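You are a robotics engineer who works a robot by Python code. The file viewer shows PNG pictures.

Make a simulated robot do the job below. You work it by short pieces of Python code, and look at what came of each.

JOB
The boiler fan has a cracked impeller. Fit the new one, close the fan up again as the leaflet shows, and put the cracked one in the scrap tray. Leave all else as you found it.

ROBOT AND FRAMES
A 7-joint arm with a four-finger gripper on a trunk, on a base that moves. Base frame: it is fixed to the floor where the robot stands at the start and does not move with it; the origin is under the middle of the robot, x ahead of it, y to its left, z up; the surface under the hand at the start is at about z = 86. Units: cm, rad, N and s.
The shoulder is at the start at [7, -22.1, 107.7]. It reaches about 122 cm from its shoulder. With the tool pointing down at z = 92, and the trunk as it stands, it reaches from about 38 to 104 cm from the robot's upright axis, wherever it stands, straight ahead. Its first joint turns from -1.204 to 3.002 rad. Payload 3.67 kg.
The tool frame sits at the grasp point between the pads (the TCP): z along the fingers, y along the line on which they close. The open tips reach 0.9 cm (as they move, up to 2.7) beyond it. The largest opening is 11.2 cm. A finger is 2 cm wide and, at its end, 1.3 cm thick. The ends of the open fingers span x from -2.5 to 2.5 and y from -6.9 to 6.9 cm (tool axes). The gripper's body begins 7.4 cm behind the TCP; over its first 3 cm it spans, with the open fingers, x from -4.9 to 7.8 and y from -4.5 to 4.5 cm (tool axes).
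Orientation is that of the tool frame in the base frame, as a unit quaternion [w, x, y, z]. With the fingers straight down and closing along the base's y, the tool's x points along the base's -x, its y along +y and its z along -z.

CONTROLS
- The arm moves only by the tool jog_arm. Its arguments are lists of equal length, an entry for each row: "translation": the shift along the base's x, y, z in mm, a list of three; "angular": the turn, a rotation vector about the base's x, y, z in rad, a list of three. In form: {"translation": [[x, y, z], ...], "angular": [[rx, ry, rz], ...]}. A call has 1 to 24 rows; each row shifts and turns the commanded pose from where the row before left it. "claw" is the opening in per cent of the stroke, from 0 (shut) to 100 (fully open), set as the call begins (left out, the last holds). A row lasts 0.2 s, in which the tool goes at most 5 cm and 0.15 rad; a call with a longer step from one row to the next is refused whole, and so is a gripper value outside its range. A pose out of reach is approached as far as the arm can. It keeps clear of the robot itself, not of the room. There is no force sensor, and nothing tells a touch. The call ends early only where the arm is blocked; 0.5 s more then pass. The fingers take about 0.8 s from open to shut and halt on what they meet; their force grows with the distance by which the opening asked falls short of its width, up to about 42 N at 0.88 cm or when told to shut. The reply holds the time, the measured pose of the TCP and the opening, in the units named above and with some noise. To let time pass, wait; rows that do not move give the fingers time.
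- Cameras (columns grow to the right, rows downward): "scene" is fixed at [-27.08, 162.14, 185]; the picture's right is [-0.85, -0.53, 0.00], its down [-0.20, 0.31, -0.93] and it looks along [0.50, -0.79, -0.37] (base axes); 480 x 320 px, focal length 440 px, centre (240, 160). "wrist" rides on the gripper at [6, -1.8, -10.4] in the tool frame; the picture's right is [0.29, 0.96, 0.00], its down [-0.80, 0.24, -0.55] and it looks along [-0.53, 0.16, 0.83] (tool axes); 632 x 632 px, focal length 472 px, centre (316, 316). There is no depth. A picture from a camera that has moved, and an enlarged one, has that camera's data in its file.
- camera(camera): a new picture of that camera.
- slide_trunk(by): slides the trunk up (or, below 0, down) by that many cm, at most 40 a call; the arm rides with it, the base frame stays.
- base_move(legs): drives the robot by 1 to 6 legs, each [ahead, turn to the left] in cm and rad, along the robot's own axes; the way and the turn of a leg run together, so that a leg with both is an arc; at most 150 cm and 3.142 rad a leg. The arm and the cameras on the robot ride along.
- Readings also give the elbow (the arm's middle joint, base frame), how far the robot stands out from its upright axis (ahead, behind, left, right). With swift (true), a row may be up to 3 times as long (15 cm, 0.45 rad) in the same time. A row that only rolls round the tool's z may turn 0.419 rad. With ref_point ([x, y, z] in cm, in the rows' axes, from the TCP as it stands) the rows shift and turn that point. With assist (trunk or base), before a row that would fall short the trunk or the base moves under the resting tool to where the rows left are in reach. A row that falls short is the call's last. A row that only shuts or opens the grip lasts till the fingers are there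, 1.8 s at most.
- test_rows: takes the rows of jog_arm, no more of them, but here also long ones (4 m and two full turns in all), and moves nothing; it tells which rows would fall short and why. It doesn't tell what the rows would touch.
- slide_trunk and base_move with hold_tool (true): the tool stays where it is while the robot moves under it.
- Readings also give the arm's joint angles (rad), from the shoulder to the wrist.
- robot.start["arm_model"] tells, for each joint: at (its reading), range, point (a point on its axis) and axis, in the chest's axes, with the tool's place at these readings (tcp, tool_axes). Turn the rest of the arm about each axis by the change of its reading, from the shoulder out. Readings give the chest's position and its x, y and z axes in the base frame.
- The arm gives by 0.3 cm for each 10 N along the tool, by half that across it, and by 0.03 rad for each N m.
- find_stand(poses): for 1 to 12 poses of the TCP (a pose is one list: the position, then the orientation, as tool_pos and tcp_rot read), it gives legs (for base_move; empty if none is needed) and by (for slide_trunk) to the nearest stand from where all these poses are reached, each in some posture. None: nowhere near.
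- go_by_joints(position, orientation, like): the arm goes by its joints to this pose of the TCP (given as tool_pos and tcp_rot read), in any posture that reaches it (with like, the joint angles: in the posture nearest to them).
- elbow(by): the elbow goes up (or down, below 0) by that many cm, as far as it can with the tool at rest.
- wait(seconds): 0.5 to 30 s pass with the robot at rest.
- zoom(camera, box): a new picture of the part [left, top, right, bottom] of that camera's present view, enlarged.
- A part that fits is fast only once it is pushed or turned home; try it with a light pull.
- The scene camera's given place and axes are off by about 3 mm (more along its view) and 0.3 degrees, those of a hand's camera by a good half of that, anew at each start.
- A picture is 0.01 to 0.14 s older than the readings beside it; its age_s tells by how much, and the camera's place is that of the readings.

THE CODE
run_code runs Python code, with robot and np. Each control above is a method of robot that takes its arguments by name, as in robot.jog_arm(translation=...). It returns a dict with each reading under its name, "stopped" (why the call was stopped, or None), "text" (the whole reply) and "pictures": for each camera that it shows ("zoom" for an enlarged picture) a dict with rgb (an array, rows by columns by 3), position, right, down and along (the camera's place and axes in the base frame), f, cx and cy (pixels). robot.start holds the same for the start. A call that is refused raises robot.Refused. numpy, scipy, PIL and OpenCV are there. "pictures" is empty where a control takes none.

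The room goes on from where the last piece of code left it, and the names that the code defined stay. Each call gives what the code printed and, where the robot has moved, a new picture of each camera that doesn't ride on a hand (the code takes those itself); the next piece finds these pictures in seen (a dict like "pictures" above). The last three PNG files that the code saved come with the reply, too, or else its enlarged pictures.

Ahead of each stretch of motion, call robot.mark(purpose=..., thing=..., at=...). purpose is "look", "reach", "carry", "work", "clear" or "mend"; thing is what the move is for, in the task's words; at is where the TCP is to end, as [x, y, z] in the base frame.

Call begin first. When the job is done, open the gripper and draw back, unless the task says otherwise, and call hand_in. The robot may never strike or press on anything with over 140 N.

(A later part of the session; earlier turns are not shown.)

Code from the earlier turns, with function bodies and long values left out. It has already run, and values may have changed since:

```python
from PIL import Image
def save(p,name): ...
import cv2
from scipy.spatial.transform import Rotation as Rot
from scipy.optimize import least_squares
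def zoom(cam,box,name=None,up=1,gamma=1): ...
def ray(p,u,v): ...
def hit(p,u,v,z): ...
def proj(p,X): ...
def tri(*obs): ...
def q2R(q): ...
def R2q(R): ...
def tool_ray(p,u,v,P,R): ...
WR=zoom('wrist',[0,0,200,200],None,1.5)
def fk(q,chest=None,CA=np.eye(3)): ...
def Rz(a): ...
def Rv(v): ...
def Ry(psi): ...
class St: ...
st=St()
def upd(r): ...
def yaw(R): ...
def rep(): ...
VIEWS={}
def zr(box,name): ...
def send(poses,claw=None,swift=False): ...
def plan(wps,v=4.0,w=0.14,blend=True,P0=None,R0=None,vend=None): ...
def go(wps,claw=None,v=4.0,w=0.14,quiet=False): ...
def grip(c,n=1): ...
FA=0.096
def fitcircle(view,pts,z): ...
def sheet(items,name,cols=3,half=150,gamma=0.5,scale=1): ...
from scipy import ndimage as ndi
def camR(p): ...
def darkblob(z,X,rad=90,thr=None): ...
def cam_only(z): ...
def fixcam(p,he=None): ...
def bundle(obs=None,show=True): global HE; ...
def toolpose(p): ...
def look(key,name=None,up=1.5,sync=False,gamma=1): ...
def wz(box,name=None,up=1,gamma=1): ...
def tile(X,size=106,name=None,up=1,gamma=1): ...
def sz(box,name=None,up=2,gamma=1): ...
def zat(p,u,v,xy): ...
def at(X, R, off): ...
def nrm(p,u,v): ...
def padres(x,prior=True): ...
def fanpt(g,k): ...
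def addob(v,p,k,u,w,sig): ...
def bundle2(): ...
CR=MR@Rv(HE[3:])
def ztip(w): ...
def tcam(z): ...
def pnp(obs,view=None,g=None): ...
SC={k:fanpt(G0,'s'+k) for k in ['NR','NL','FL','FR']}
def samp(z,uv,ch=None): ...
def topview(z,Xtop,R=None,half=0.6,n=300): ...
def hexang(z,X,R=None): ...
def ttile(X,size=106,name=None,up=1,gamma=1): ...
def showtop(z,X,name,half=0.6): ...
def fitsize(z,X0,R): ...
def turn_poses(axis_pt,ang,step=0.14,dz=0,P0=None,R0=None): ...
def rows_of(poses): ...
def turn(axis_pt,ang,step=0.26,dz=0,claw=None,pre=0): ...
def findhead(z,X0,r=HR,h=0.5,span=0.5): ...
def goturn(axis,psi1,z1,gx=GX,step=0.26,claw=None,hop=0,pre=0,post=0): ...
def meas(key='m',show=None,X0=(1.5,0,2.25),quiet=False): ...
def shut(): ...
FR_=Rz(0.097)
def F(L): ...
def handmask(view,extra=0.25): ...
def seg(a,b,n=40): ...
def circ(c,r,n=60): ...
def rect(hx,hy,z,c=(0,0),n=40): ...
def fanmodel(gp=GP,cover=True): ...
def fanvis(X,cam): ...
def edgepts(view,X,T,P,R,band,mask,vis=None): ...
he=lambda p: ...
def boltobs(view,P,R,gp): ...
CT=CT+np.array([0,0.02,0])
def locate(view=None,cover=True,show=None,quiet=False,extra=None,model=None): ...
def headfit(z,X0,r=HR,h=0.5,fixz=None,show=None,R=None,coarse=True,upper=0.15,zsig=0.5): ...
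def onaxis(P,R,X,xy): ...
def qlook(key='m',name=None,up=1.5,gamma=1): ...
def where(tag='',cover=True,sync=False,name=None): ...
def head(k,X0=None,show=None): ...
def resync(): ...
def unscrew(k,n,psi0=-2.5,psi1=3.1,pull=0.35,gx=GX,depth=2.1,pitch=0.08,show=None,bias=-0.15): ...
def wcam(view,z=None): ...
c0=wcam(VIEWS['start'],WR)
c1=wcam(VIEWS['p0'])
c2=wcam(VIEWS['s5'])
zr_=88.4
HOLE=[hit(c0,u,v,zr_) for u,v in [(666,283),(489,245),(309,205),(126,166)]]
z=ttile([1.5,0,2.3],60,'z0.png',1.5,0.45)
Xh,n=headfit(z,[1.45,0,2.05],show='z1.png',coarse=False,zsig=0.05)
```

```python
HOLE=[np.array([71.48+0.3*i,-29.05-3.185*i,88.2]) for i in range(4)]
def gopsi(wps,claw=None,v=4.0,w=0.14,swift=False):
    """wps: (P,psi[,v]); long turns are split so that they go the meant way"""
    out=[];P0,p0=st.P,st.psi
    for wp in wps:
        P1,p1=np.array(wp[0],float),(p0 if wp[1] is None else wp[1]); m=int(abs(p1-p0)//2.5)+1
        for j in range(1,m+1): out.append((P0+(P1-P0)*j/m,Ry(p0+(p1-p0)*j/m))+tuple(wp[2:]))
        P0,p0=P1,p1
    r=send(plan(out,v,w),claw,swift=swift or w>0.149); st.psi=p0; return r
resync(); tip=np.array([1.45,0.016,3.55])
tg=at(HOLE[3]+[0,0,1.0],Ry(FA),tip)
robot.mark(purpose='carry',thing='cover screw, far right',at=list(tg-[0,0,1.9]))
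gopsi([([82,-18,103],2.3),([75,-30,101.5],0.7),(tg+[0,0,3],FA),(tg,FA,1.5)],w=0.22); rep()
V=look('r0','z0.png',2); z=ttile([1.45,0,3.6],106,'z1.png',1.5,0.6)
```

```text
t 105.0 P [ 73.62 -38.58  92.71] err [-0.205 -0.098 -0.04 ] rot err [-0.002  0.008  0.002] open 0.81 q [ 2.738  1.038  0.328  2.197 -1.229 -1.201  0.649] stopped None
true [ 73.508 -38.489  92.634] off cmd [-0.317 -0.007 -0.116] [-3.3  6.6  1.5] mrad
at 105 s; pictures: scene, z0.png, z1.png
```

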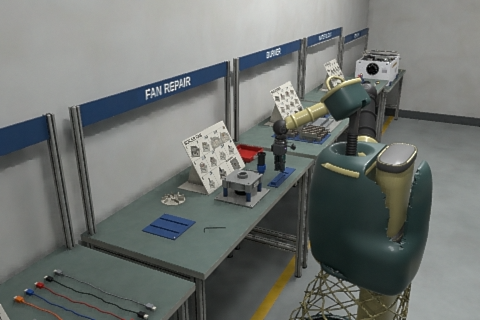

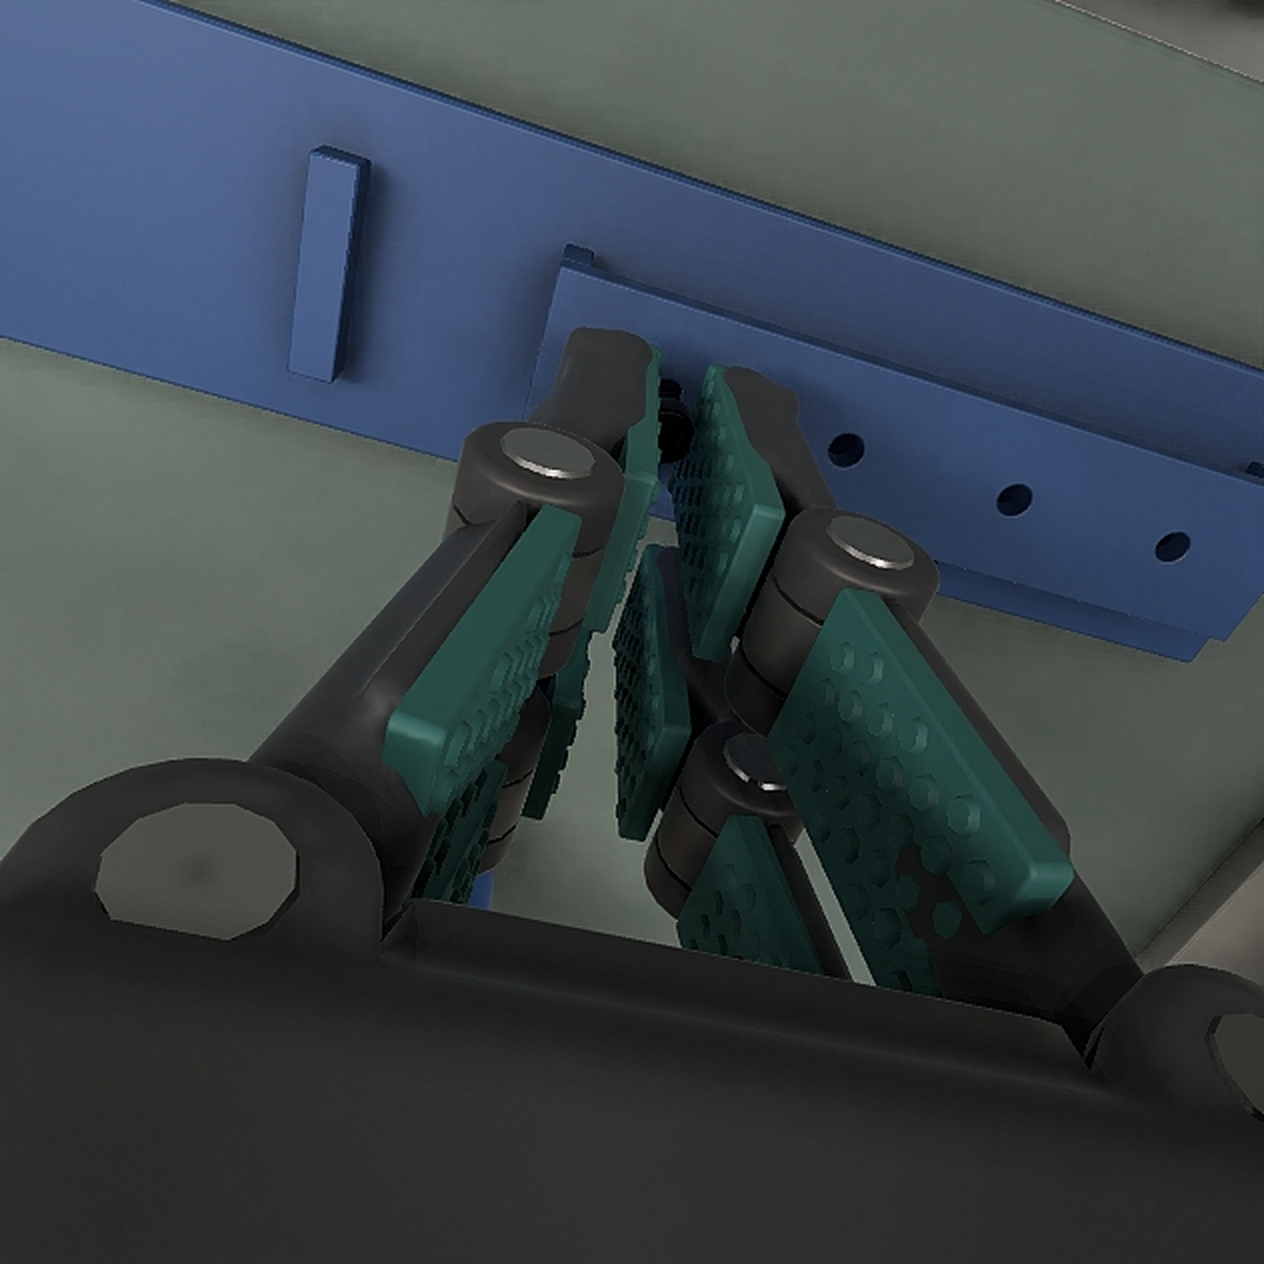

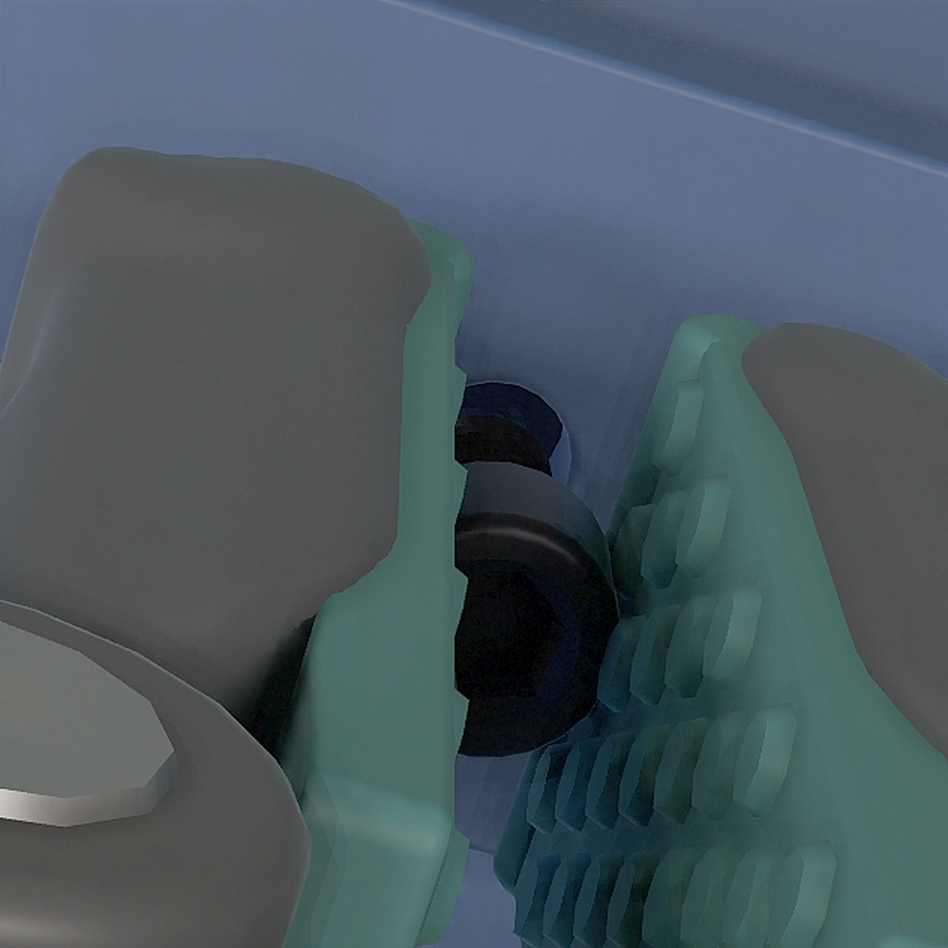

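```python
def circfit(z,X0,r,R=None,band=14,pol=1,show=None,fixr=False,ch=None,nmin=15,sel=None,maskf=None):
    """fit a level circle (tool frame, height kept) to edges; pol=1: brighter outside, -1: brighter inside, 0: any"""
    R=z['R'] if R is None else R; c=tcam(z); th=np.linspace(0,2*np.pi,90,endpoint=False); ring=np.c_[np.cos(th),np.sin(th),0*th]@R; X=np.array(X0,float)
    rgb=ndi.gaussian_filter(z['rgb'].astype(float),(1,1,0)); g=rgb.mean(2) if ch is None else rgb@np.array(ch,float); green=(rgb[...,1]-np.maximum(rgb[...,0],0.85*rgb[...,2]))/(rgb.mean(2)+8)
    ex,ey=R[0],R[1]; nz=R[2]
    for b in (band,max(band/2,4),4):
        Pp=proj(c,X+ring*r); N=proj(c,X+ring*(r+0.02))-Pp; N/=np.linalg.norm(N,axis=1)[:,None]; E=[]
        for j,(p0,nn) in enumerate(zip(Pp,N)):
            if sel is not None and not sel(nn): continue
            rr=np.arange(-b-4,b+4.1,0.25);p=p0+rr[:,None]*nn
            if (p<1).any() or (p>g.shape[0]-1).any(): continue
            v=ndi.map_coordinates(g,[p[:,1]-.5,p[:,0]-.5],order=1);gg=ndi.map_coordinates(green,[p[:,1]-.5,p[:,0]-.5],order=1)
            dv=np.gradient(v)*4;dv=abs(dv) if pol==0 else dv*pol;i=int(np.argmax(dv[16:-16]))+16
            if dv[i]>1.0 and max(gg[i-12],gg[i+12])<0.14 and (maskf is None or maskf(p[i])): E.append(p[i])
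        if len(E)<nmin: return None,None,0
        Q=[]
        for u,v in E:
            o,d=ray(c,u,v);q=o+d*((X-o)@nz)/(d@nz)-X;Q.append([q@ex,q@ey])
        Q=np.array(Q); px=np.linalg.norm(X-CT)/c['f']
        s=least_squares(lambda x:np.r_[(np.linalg.norm(Q-x[:2],axis=1)-x[2])/px,(x[2]-r)/px*(30 if fixr else 0.05)],[0,0,r],loss='cauchy',f_scale=max(b/5,0.8),x_scale=0.05)
        X=X+s.x[0]*ex+s.x[1]*ey; r_=s.x[2]
        if not fixr: r=r_
    if show:
        im=(255*(z['rgb']/255.)**0.6).astype(np.uint8).copy(); cv2.polylines(im,[np.round((proj(c,X+ring*r)-.5)*16).astype(np.int32)],True,(255,0,0),1,cv2.LINE_AA,4); Image.fromarray(im).save(show)
    return X,r_,int((abs(s.fun[:-1])<1.5).sum())
obs=[]
for i,(u,v) in enumerate([(1172,547),(1014,499),(846,450)]):
    X0=hit(tcam(V),u/2,v/2,4.45); zz=ttile(X0); X,r_,n=circfit(zz,X0,0.32,show=f'z{i}.png'); print(X,r_,n,V['P']+V['R']@X); obs.append((zz,X))
```

```text
[1.2   9.724 4.45 ] 0.3001444843966114 67 [ 71.338 -28.942  88.167]
[1.205 6.541 4.45 ] 0.30331307018915427 77 [ 71.643 -32.11   88.176]
[1.21  3.358 4.45 ] 0.30658150546152285 75 [ 71.948 -35.279  88.184]
at 105 s; pictures: z0.png, z1.png, z2.png
```

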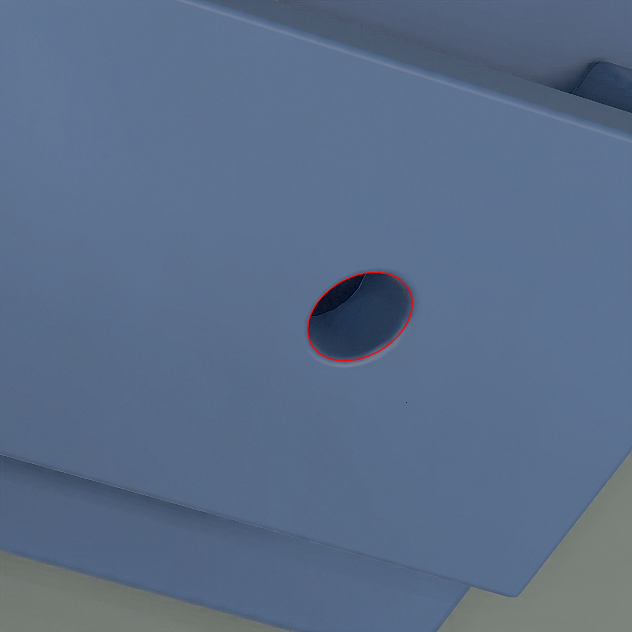

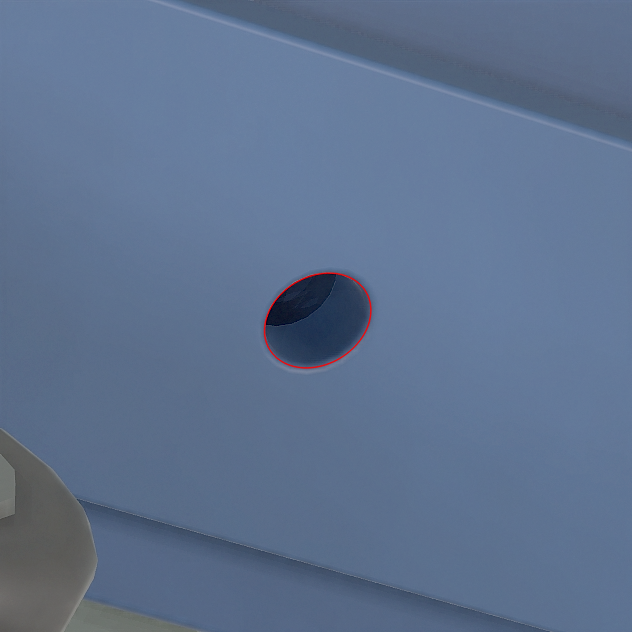

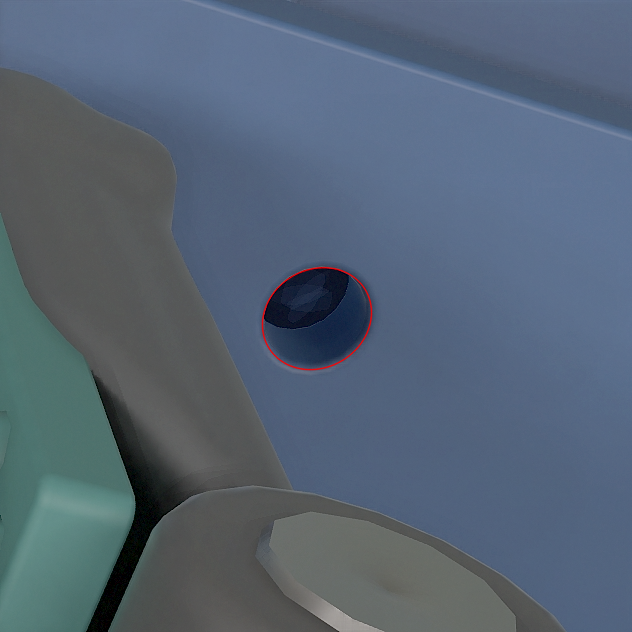

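```python
def rackpose(free,guess=None,show=False):
    """true tool pose against the rack, from the empty holes in sight"""
    V=st.view; P=V['P'] if guess is None else guess; ob=[]; mask=handmask(V,0.1)
    for i in free:
        X0=(HOLE[i]-P)@V['R']; uv=proj(tcam(V),X0)
        if (uv<15).any() or (uv>617).any() or mask[int(uv[1]),int(uv[0])]: continue
        zz=ttile(X0); X,r_,n=circfit(zz,X0,0.305,band=45)
        if n>35 and abs(r_-0.305)<0.03:
            u,v=proj(tcam(zz),X); ob.append((zz,HOLE[i],u,v,1.0))
    print('holes seen',len(ob)); return pnp(ob)
d_=np.array([-np.sin(FA),np.cos(FA),0]); HOLE=[np.array([71.93,-33.83,88.2])+d_*3.2*(1.5-i) for i in range(4)]
Pl,Rl=rackpose([0,1,2],guess=V['P']+[0.13,-0.13,0.08]); print('hole in tool',(HOLE[3]-Pl)@Rl)
st.P=Pl.copy(); st.R=Rl.copy()
tg=at(HOLE[3]+[0,0,0.25],Ry(FA),tip)
go([(tg+[0,0,0.3],Ry(FA),0.5),(tg,Ry(FA),0.4)])
V=look('r1'); Pl,Rl=rackpose([0,1,2],guess=st.P); print('hole in tool',(HOLE[3]-Pl)@Rl); z=ttile([1.45,0,3.4],70,'z1.png',1.3,0.6)
```

```text
holes seen 2
pnp [ 73.614 -38.673  92.754] sd [0.018 0.029 0.048] off cmd [-0.21  -0.191  0.004] res 0.3
hole in tool [1.181 0.194 4.562]
t 105.9 P [ 73.95 -38.39  91.87] err [ 0.115  0.095 -0.13 ] rot err [0.002 0.    0.004] open 0.81 q [ 2.721  1.035  0.326  2.197 -1.241 -1.176  0.654] stopped None
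true [ 73.907 -38.325  91.919] off cmd [ 0.072  0.16  -0.081] [ 2.7 -0.5  3.5] mrad
holes seen 2
pnp [ 73.9   -38.396  91.942] sd [0.017 0.028 0.044] off cmd [ 0.065  0.089 -0.058] res 0.5
hole in tool [ 1.527 -0.073  3.74 ]
at 106 s; pictures: scene, z1.png
```

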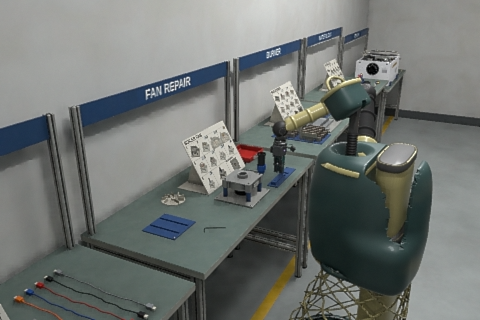

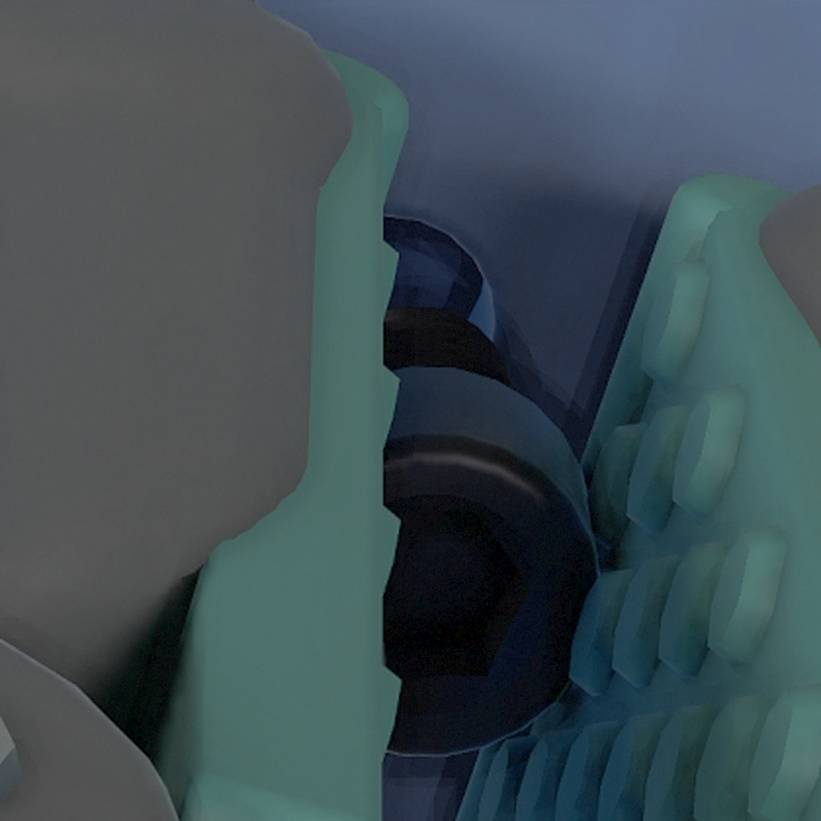

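```python
st.P=Pl.copy(); st.R=Rl.copy()
tg=at(HOLE[3],st.R,[1.45,0.016,3.55]); p0=np.r_[tg[:2],st.P[2]]
send([(p0,st.R),(p0,st.R)]+plan([(tg-[0,0,0.3],None,0.2),(tg-[0,0,0.9],None,0.3)],P0=p0)); rep()
V=look('r2'); Pl,Rl=rackpose([0,1,2],guess=st.P); print('hole in tool',(HOLE[3]-Pl)@Rl); z=ttile([1.45,0,2.6],70,'z1.png',1.3,0.6)
z=sz([268,165,298,190],'z2.png',2,0.7)
```

```text
t 107.7 P [ 73.82 -38.48  90.99] err [-0.013  0.011  0.139] rot err [-0.003  0.     0.001] open 0.81 q [ 2.709  1.033  0.318  2.201 -1.257 -1.159  0.66 ] stopped None
true [ 73.896 -38.451  90.908] off cmd [0.063 0.041 0.057] [-4.1  0.3 -0.4] mrad
holes seen 2
pnp [ 73.881 -38.537  91.061] sd [0.016 0.028 0.042] off cmd [ 0.049 -0.045  0.21 ] res 0.6
hole in tool [1.491 0.077 2.861]
at 108 s; pictures: scene, z1.png, z2.png
```

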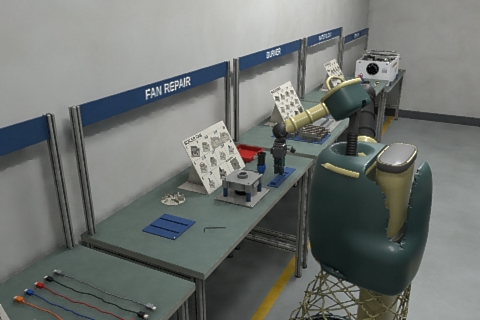

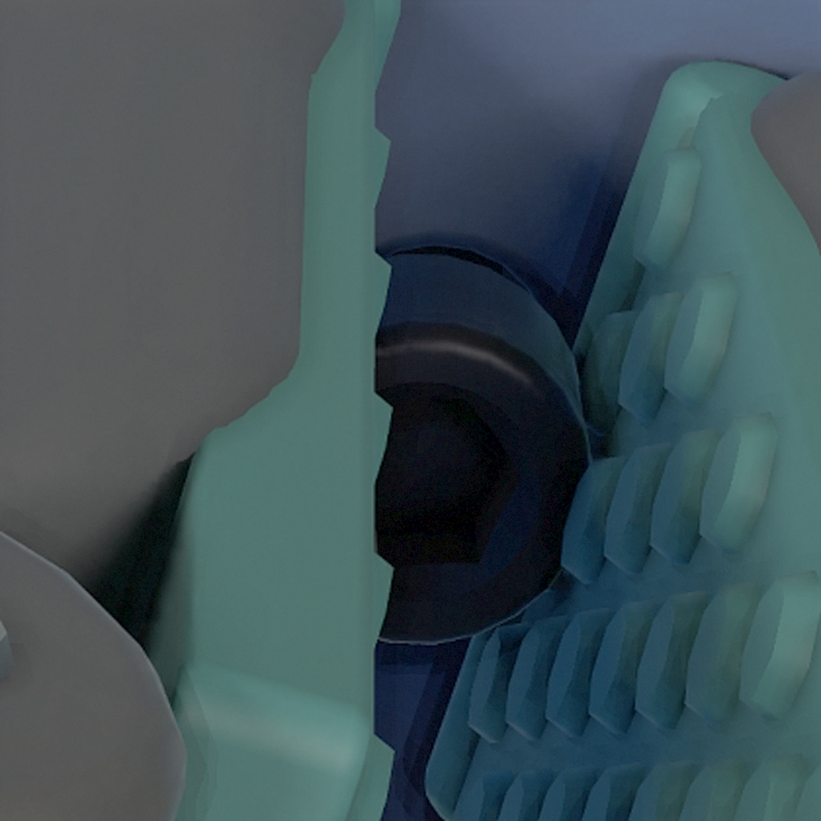

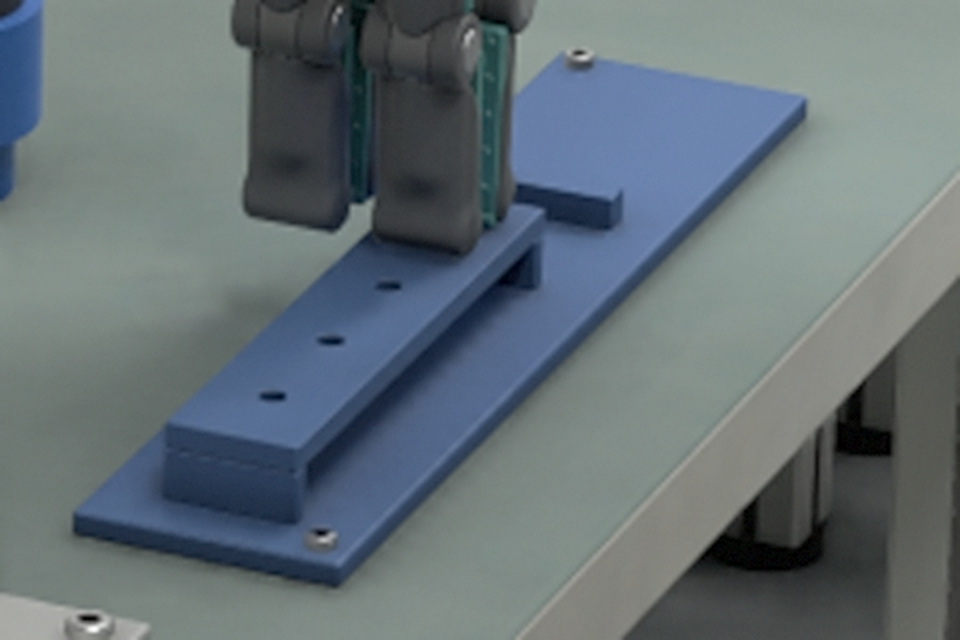

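```python
RACKED={3:'FR'}
st.P=Pl.copy()
robot.mark(purpose='clear',thing='cover screw in the rack',at=list(st.P+[0,0,3]))
send([(st.P,st.R)]*2+plan([(st.P+[0,0,2.5],None,1.5)]),claw=16); V=qlook('r3'); z=ttile([1.45,0,4.8],106,'z0.png',1,0.6)
st.htop=96.5; GP_=2.15; PS=np.radians(64)
tg=at(np.r_[SC['NR'][:2],96.5],Ry(-PS),[-GP_,0,2.35])
robot.mark(purpose='reach',thing='cover screw, near right',at=list(tg))
gopsi([([73,-33,101],-0.3),([72.6,-22,102.5],-0.9),(tg+[0,0,2.2],-PS),(tg+[0,0,1.2],-PS,1.0)]); where('over',name='z1.png'); head('NR',show='z2.png')
```

```text
over     true [ 72.229 -13.803 100.209] off [-0.149  0.005  0.159] [ 1.  1. -4.] read off [-0.097  0.047 -0.04 ] open 1.76 chest z 107.73
   head in tool [-2.151  0.06   3.348] 71 world [ 73.213 -15.709  96.858] z on axis 96.709 miss 0.064 t 112.0
at 112 s; pictures: scene, z0.png, z1.png, z2.png
```

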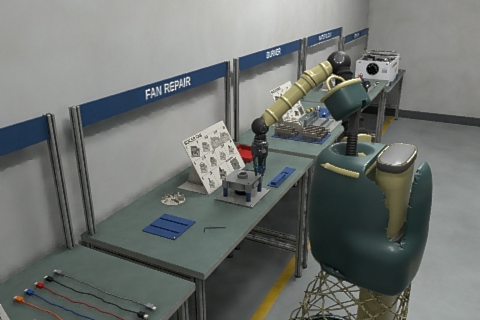

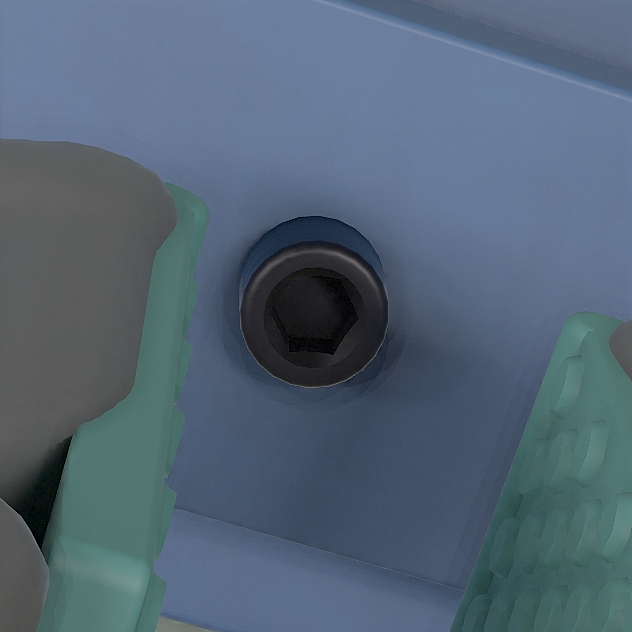

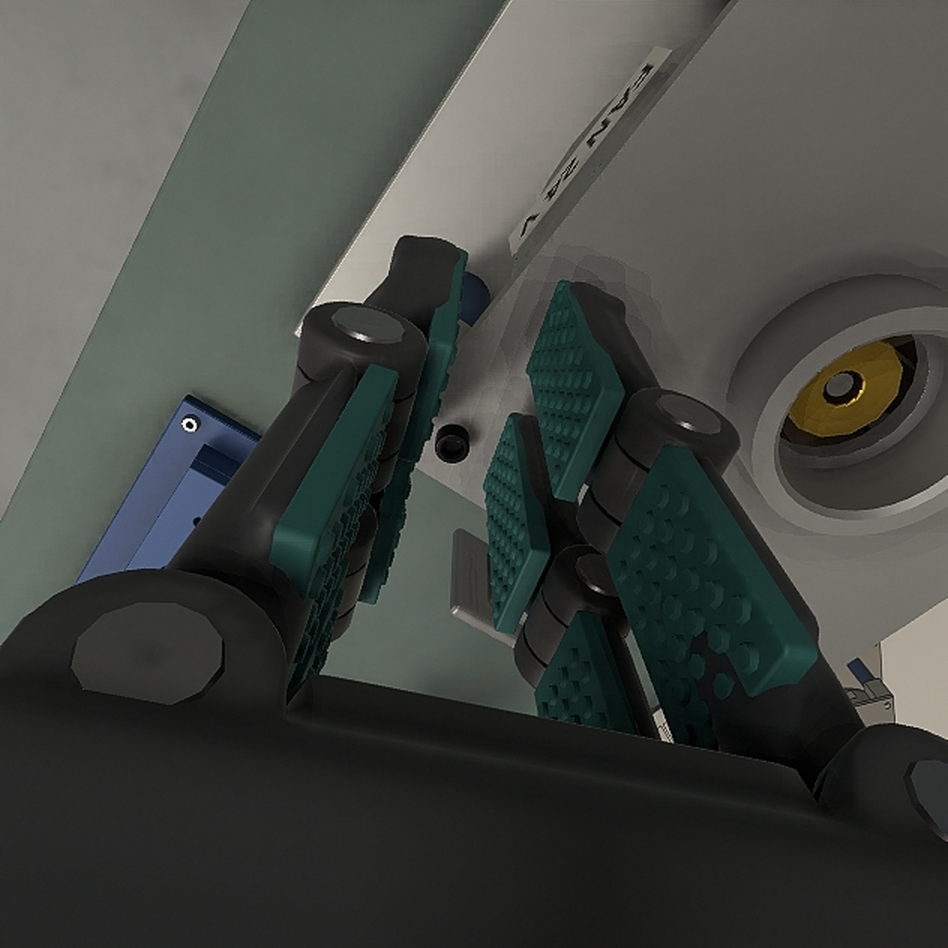

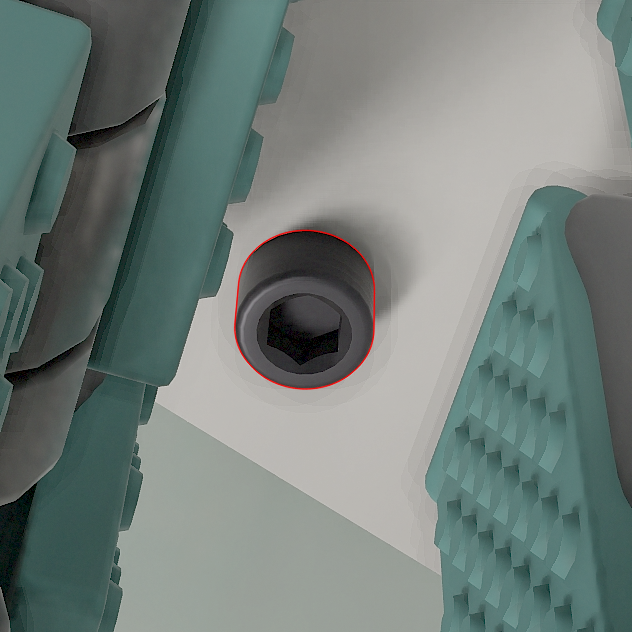

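```python
locate(show='z0.png')
X,n=headfit(st.zt,[-2.15,0.06,3.4],upper=2,coarse=False); print(X,n)
print(st.Pm,st.Pt)
z=sz([240,160,264,178],'z1.png',2,0.7)
```

```text
loc [ 72.229 -13.803 100.209] sd [0.015 0.023 0.028] vs read [ 0.007 -0.126  0.203] n 59 inl 56 []
[-2.169  0.064  3.375] 129
[ 72.28 -13.76 100.01] [ 72.222 -13.676 100.006]
at 112 s; pictures: z0.png, z1.png
```

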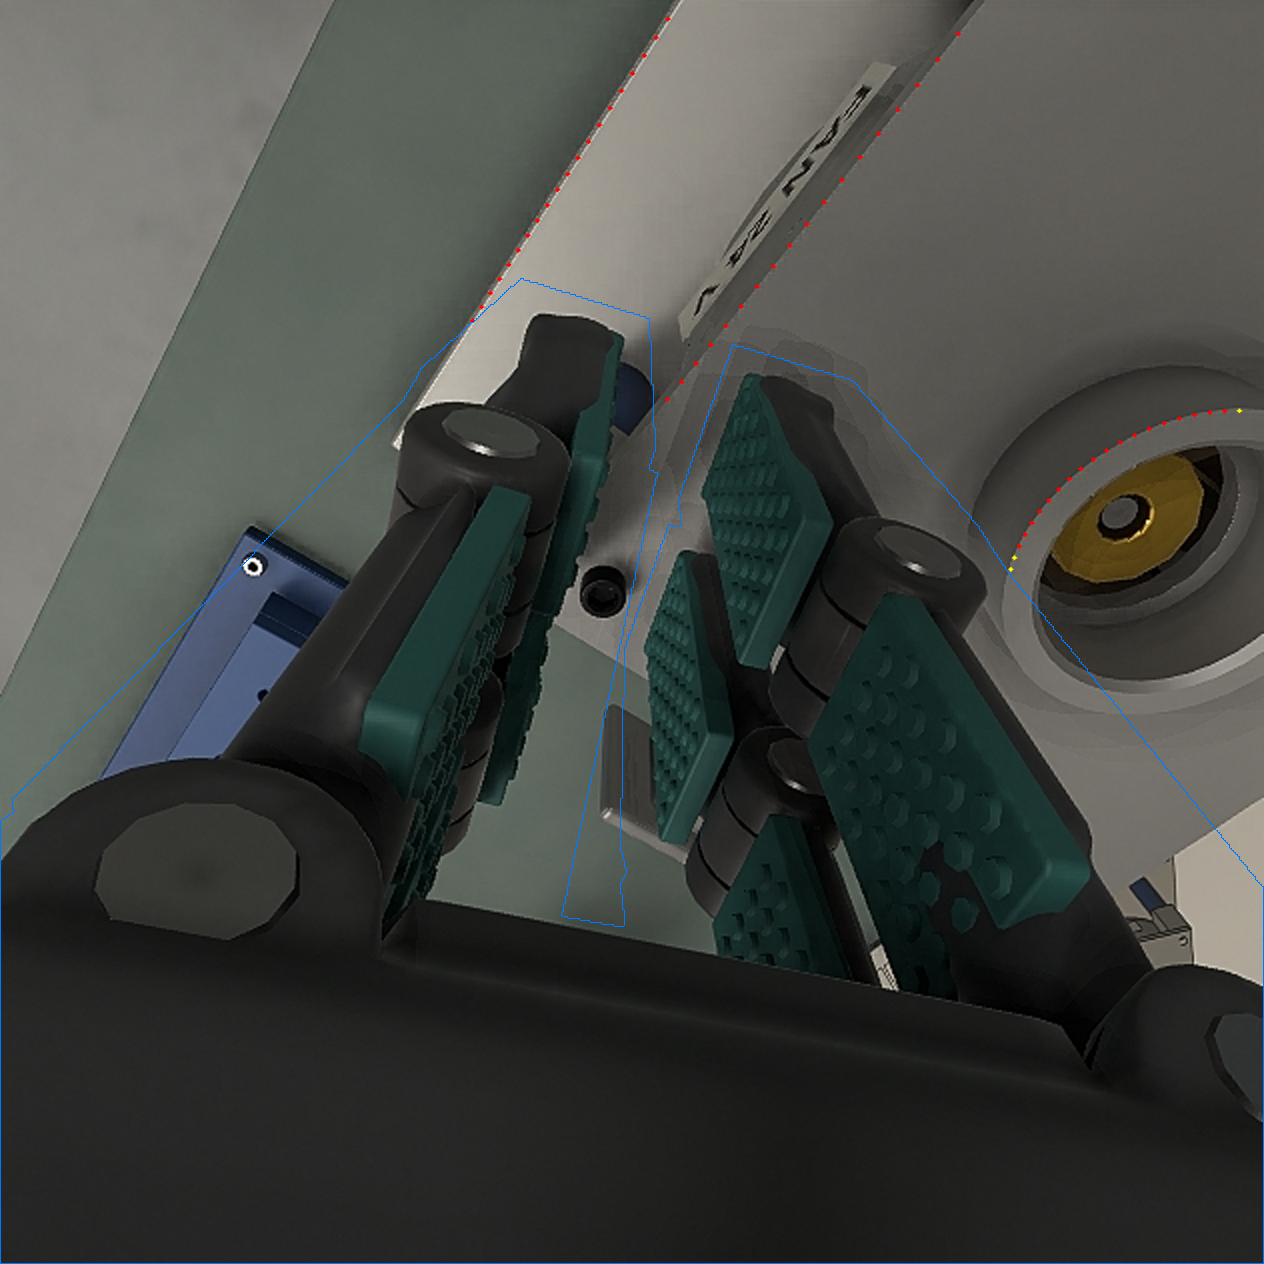

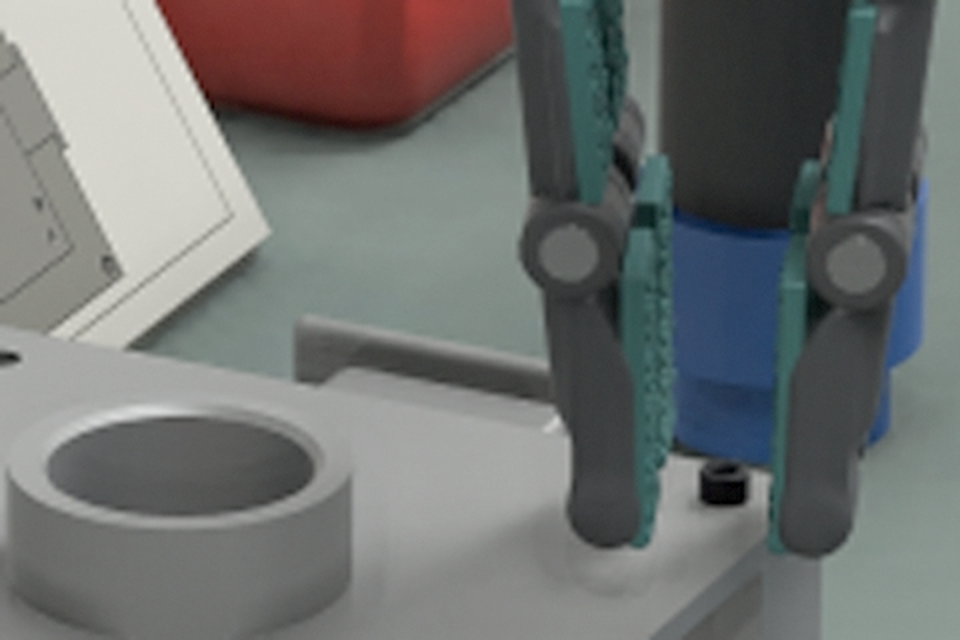

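```python
def headsync(k,X0,show=None,quiet=False):
    """measure the head in the tool frame and take the hand's pose from it"""
    qlook(); z=ttile(list(X0)); X,n=headfit(z,list(X0),show=show,zsig=0.15); st.zt=z; R=st.Rt
    P=np.r_[SC[k][:2],st.htop]-R@X; Pl,Rl=locate(quiet=True); st.Pl,st.Rl=Pl,Rl
    ok=n>30 and np.linalg.norm(P-Pl)<0.6
    if not quiet: print('   head',X,n,'off cmd',P-st.P,'top by fan',round((Pl+Rl@X)[2],2),'model',round(st.htop,2),'t',st.t,'' if ok else 'BAD')
    if ok: st.P,st.R=P,R.copy()
    st.X=X; return ok
def gz(): return max(98.83,st.htop+2.1)
def unscrew(k,n,psi0,psi1,gx,tolx=0.3,pitch=0.08,show=None,first_pull=5.3,pull=0.4):
    AX=SC[k]
    for i in range(n):
        X=st.X
        if abs(X[1])>0.25 or abs(X[0]-gx)>tolx or st.P[2]>gz()+0.17:
            go([(np.r_[at(AX,Ry(st.psi),[gx,0,0])[:2],gz()],Ry(st.psi),0.6)],quiet=True); print('   (adjusted)')
            if not headsync(k,[gx,0,gz()-st.htop],show): return 'lost'
        gxx=st.X[0] if abs(st.X[0]-gx)<0.4 else gx
        z0=st.P[2]; shut(); qlook(); zl0=locate(quiet=True)[0][2]; zr0=0.5*(st.Pm[2]+st.Pt[2]); o0=st.open
        if st.open<0.6: print('no grip',st.open); return 'miss'
        a0=st.psi; d=pitch*(psi1-a0)/2/np.pi; pl=pull if (st.turned+psi1-a0)/2/np.pi>first_pull else 0
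        r=goturn(AX,psi1,z0+d+pl,gx=gxx,step=0.26); st.nstroke+=1; st.turned+=psi1-a0
        if r['stopped']: return 'stopped'
        qlook(); P,R=locate(quiet=True); st.Pl,st.Rl=P,R; rl=P[2]-zl0-d; rr=0.5*(st.Pm[2]+st.Pt[2])-zr0-d; st.gx=gxx
        print('stroke',st.nstroke,'turns',round(st.turned/2/np.pi,2),'open',o0,st.open,'pull',pl,'rise loc/read',round(rl,2),round(rr,2),'yaw lag',round(Rot.from_matrix(st.Rt@st.R.T).as_rotvec()[2],3))
        st.htop+=d
        if st.open<0.6: return 'slipped'
        if pl==0: st.rb.append(rl)
        elif 0.6*(rl-np.mean(st.rb))+0.4*rr>pl*0.5: return 'free?'
        goturn(AX,psi0,gz(),gx=gx,step=0.3,claw=16,pre=2)
        if not headsync(k,[gx,0,gz()-st.htop],show): return 'lost'
    return 'more'
st.nstroke=0; st.turned=0; st.rb=[]; st.htop=96.5
headsync('NR',[-2.15,0.06,3.4])
robot.mark(purpose='work',thing='cover screw, near right',at=list(tg))
go([(np.r_[tg[:2],gz()+0.5],Ry(-PS),0.6),(np.r_[tg[:2],gz()],Ry(-PS),0.4)],quiet=True); headsync('NR',[-2.15,0,2.35],'z0.png'); print(hexang(st.zt,st.X))
print(unscrew('NR',1,-PS,PS,-GP_,tolx=0.2,show='z1.png')); print(hexang(st.zt,st.X))
```

```text
head [-2.161  0.061  3.363] 72 off cmd [-0.046 -0.018 -0.183] top by fan 96.84 model 96.5 t 112.0 
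   head [-2.128 -0.022  2.268] 72 off cmd [ 0.023 -0.015 -0.06 ] top by fan 96.86 model 96.5 t 113.1 
(np.float64(58.82575848820056), np.float64(0.0845459131082706))
stroke 1 turns 0.36 open 0.75 0.72 pull 0 rise loc/read 0.12 -0.02 yaw lag -0.003
   head [-2.322 -0.154  2.255] 72 off cmd [ 0.059  0.231 -0.056] top by fan 96.89 model 96.53 t 119.1 
more
(np.float64(58.451652608946816), np.float64(0.08627373218425188))
at 119 s; pictures: scene, z0.png, z1.png
```

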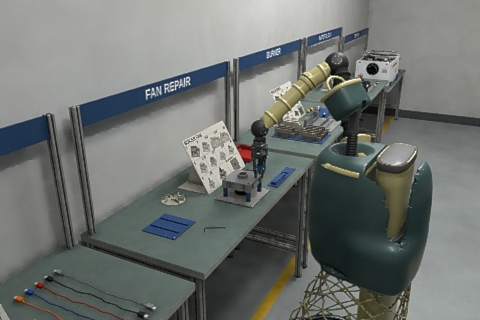

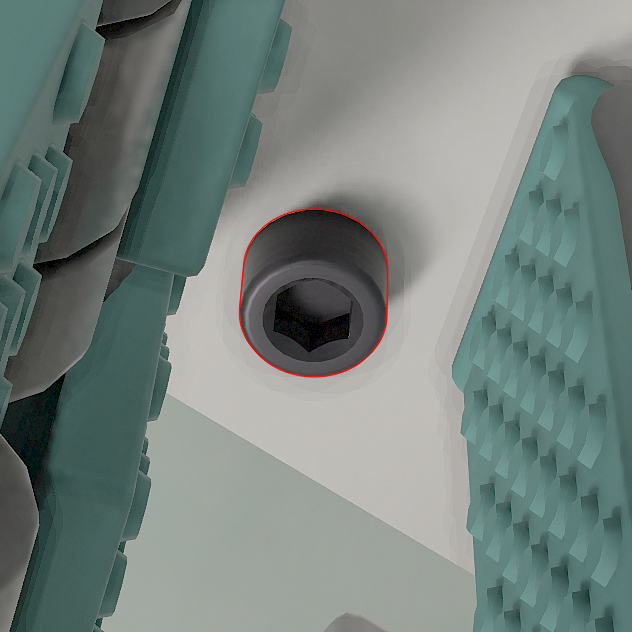

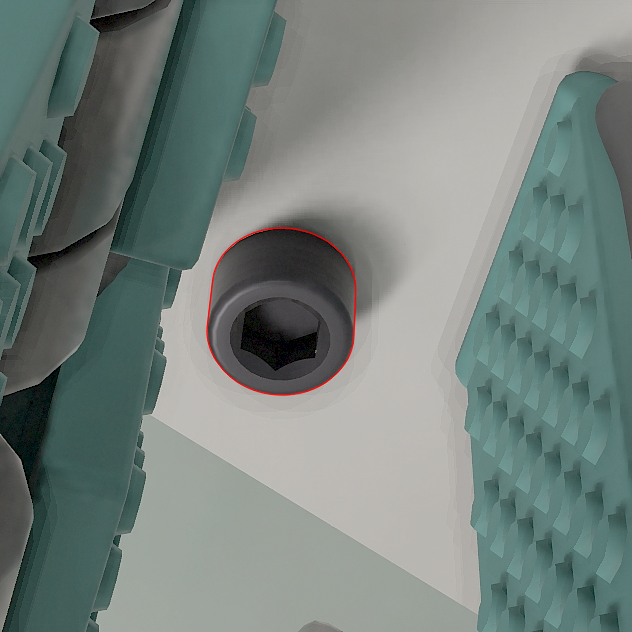

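```python
def hexang(z,X,R=None):
    R=z['R'] if R is None else R; t=topview(z,X+np.array([0,0,-0.03])@R,R,half=0.3,n=150).mean(2); g=np.log(ndi.gaussian_filter(t,1.5)+6)
    gx,gy=-np.gradient(g)[0],-np.gradient(g)[1]; a=np.linspace(.3,-.3,150); dX,dY=np.meshgrid(a,a,indexing='ij'); r=np.hypot(dX,dY); m=np.hypot(gx,gy); ang=np.arctan2(gy,gx)
    d=(dX*np.cos(ang)+dY*np.sin(ang)); w=m**1.5*(r<0.245)*np.exp(-0.5*((abs(d)-0.205)/0.025)**2); acc=(w*np.exp(6j*ang)).sum()/w.sum()
    return round((np.degrees(np.angle(acc))/6+30)%60,1),round(abs(acc),2)
_hs=headsync
def headsync(k,X0,show=None,quiet=False):
    ok=_hs(k,X0,show,quiet); st.hex=hexang(st.zt,st.X)
    if not quiet: print('   hex',st.hex[0],st.hex[1])
    return ok
print(hexang(st.zt,st.X))
print(unscrew('NR',5,-PS,PS,-GP_,tolx=0.16,show='z1.png'))
```

```text
(np.float64(4.5), np.float64(0.63))
   (adjusted)
   head [-2.181 -0.045  2.263] 73 off cmd [ 0.022  0.046 -0.039] top by fan 96.3 model 96.53 t 119.5 
   hex 5.6 0.68
stroke 2 turns 0.71 open 0.78 0.72 pull 0 rise loc/read 0.43 0.12 yaw lag 0.003
   head [-2.002  0.076  2.236] 73 off cmd [ 0.005 -0.165 -0.034] top by fan 96.89 model 96.56 t 125.4 
   hex 3.9 0.63
stroke 3 turns 1.07 open 0.71 0.71 pull 0 rise loc/read 0.68 0.07 yaw lag -0.001
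   head [-2.229 -0.018  2.213] 75 off cmd [-0.005  0.086 -0.032] top by fan 96.92 model 96.59 t 131.2 
   hex 5.1 0.63
stroke 4 turns 1.42 open 0.79 0.83 pull 0 rise loc/read 0.29 0.1 yaw lag 0.006
   head [-2.153  0.056  2.17 ] 76 off cmd [-0.064 -0.028 -0.046] top by fan 96.38 model 96.61 t 137.4 
   hex 10.7 0.66
stroke 5 turns 1.78 open 0.78 0.78 pull 0 rise loc/read 0.2 -0.06 yaw lag -0.006
   head [-2.229  0.056  2.124] 76 off cmd [-0.084  0.043 -0.06 ] top by fan 97.0 model 96.64 t 143.1 
   hex 17.5 0.65
stroke 6 turns 2.13 open 0.81 0.81 pull 0 rise loc/read 0.25 -0.01 yaw lag 0.001
   head [-2.135 -0.033  2.127] 76 off cmd [ 0.041  0.002 -0.032] top by fan 97.01 model 96.67 t 148.9 
   hex 21.8 0.65
more
at 149 s; pictures: scene, z1.png
```

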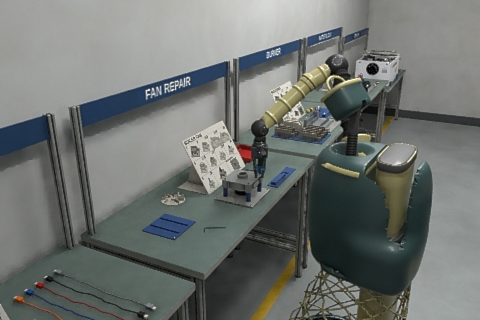

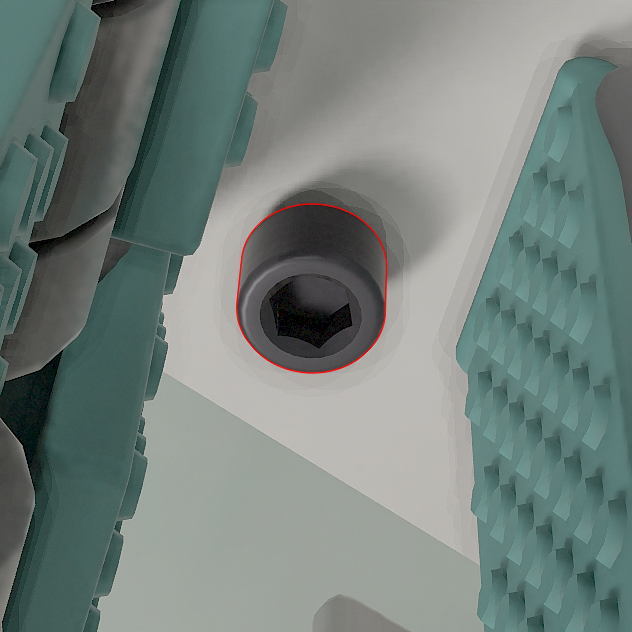

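```python
def unscrew(k,n,psi0,psi1,gx,tolx=0.3,pitch=0.08,show=None,first_pull=5.3,pull=0.4):
    AX=SC[k]
    for i in range(n):
        X=st.X
        if abs(X[1])>0.25 or abs(X[0]-gx)>tolx or st.P[2]>gz()+0.17:
            go([(np.r_[at(AX,Ry(st.psi),[gx,0,0])[:2],gz()],Ry(st.psi),0.6)],quiet=True); print('   (adjusted)')
            if not headsync(k,[gx,0,gz()-st.htop],show,True): return 'lost'
        gxx=st.X[0] if abs(st.X[0]-gx)<0.4 else gx
        z0=st.P[2]; shut(); qlook(); zr0=0.5*(st.Pm[2]+st.Pt[2]); o0=st.open; Xg=st.X.copy()
        if st.open<0.6: print('no grip',st.open); return 'miss'
        a0=st.psi; d=pitch*(psi1-a0)/2/np.pi; pl=pull if (st.turned+psi1-a0)/2/np.pi>first_pull else 0
        r=goturn(AX,psi1,z0+d+pl,gx=gxx,step=0.26); st.nstroke+=1; st.turned+=psi1-a0
        if r['stopped']: return 'stopped'
        qlook(); rr=0.5*(st.Pm[2]+st.Pt[2])-zr0-d; st.gx=gxx; st.Xg=Xg
        print('stroke',st.nstroke,'turns',round(st.turned/2/np.pi,2),'grip',Xg,'hex',st.hex[0],'open',o0,st.open,'pull',pl,'rise',round(rr,2),'t',st.t)
        st.htop+=d
        if st.open<0.6: return 'slipped'
        if pl>0 and rr>pl*0.6: return 'free?'
        zexp=gz(); goturn(AX,psi0,gz(),gx=gx,step=0.3,claw=16,pre=2)
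        if not headsync(k,[gx,0,gz()-st.htop],show,True): return 'lost'
    return 'more'
_hs0=_hs
def _hs(k,X0,show=None,quiet=False):
    qlook(); z=ttile(list(X0)); X,n=headfit(z,list(X0),show=show,zsig=0.15); st.zt=z; R=st.Rt
    P=np.r_[SC[k][:2],st.htop]-R@X; ok=n>30 and np.linalg.norm(P-0.5*(st.Pt+st.Pm))<0.7
    if not quiet or not ok: print('   head',X,n,'off cmd',P-st.P,'off read',P-st.Pm,'t',st.t,'' if ok else 'BAD')
    if ok: st.P,st.R=P,R.copy()
    st.X=X; return ok
print(unscrew('NR',13,-PS,PS,-GP_,tolx=0.2,show='z1.png'))
```

```text
stroke 7 turns 2.49 grip [-2.135 -0.033  2.127] hex 21.8 open 0.84 0.84 pull 0 rise 0.03 t 151.8
stroke 8 turns 2.84 grip [-2.226  0.086  2.075] hex 28.7 open 0.82 0.82 pull 0 rise 0.03 t 157.7
stroke 9 turns 3.2 grip [-2.066 -0.116  2.069] hex 37.6 open 0.78 0.78 pull 0 rise -0.03 t 164.0
stroke 10 turns 3.56 grip [-2.187  0.096  2.027] hex 51.0 open 0.85 0.85 pull 0 rise -0.06 t 169.9
stroke 11 turns 3.91 grip [-2.086 -0.057  2.015] hex 1.5 open 0.83 0.83 pull 0 rise -0.05 t 175.7
stroke 12 turns 4.27 grip [-2.235  0.048  2.045] hex 7.1 open 0.79 0.79 pull 0 rise -0.06 t 181.5
stroke 13 turns 4.62 grip [-2.113 -0.006  1.974] hex 13.0 open 0.78 0.78 pull 0 rise -0.08 t 187.4
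stroke 14 turns 4.98 grip [-2.129  0.014  2.157] hex 21.1 open 0.85 0.85 pull 0 rise 0.01 t 193.2
stroke 15 turns 5.33 grip [-2.175  0.058  2.189] hex 36.7 open 0.81 0.81 pull 0.4 rise 0.43 t 199.2
free?
at 199 s; pictures: scene, z1.png
```

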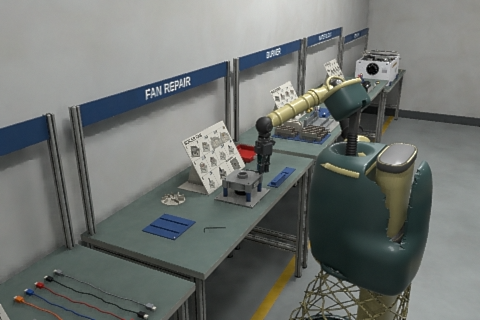

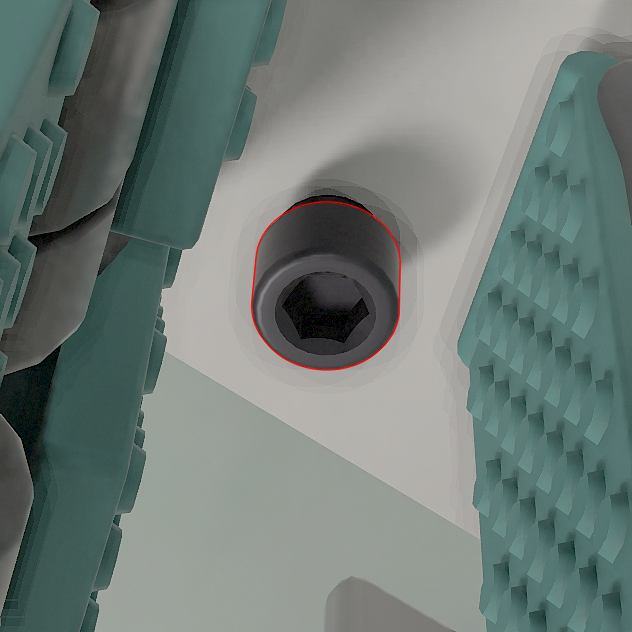

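```python
# edge model of the rack, from the earlier picture
v0=VIEWS['r0']; v0['Pl']=np.array([73.614,-38.673,92.754]); v0['Rl']=v0['R']; c=wcam(v0); RC=np.array([71.93,-33.83,0])
for n,(u,v,zz) in {'top FL':(560,266,88.2),'top front':(1250,481,88.2),'top BR':(1226,640,88.2),'top left':(530,400,88.2),'top back':(1000,580,88.2),'base front':(130,0,86.4),'base front2':(1260,374,86.4),'base back':(0,337,86.4),'base back2':(455,460,86.4),'base BR':(1190,662,86.4),'rail a':(311,154,87.1),'rail b':(360,166,87.1),'rail c':(332,381,87.1),'rail d':(288,371,87.1)}.items(): print(n,(hit(c,u/2,v/2,zz)-RC)@FR_)
tip=np.array([st.Xg[0],0.01,st.Xg[2]+1.5]); psiR=FA-np.pi/2
tg=at(HOLE[2]+[0,0,0.8],Ry(psiR),tip)
robot.mark(purpose='carry',thing='cover screw, near right',at=list(tg-[0,0,1.6]))
go([(st.P+[0,0,0.6],None,0.4),(st.P+[0,0,2.2],None,1.0)],quiet=True); print(st.open)
z=sz([240,160,264,178],'z0.png',2,0.7)
gopsi([([71.5,-22,102.2],0.3),([71.7,-31,99],-1.1),(tg+[0,0,2.5],psiR),(tg,psiR,1.2)],w=0.2); rep()
V=look('r4','z1.png',2)
```

```text
top FL [-1.508 -7.012 88.2  ]
top front [-1.511  5.314 88.2  ]
top BR [ 1.449  6.958 88.2  ]
top left [ 0.68  -6.964 88.2  ]
top back [ 1.511  2.145 88.2  ]
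base front [ -2.923 -14.118  86.4  ]
base front2 [-2.956  5.609 86.4  ]
base back [  2.945 -16.298  86.4  ]
base back2 [ 2.914 -8.082 86.4  ]
base BR [ 2.927  8.204 86.4  ]
rail a [ -1.751 -11.119  87.1  ]
rail b [ -1.801 -10.37   87.1  ]
rail c [  1.754 -10.376  87.1  ]
rail d [  1.797 -11.132  87.1  ]
0.81
t 204.4 P [ 71.79 -33.15  92.73] err [-0.075  0.109  0.041] rot err [ 0.002 -0.004  0.007] open 0.81 q [ 2.717  0.948  0.361  2.276 -1.204 -1.115  2.327] stopped None
true [ 71.84  -33.156  92.683] off cmd [-0.025  0.102 -0.006] [ 1.6 -5.2  6.8] mrad
at 204 s; pictures: scene, z0.png, z1.png
```

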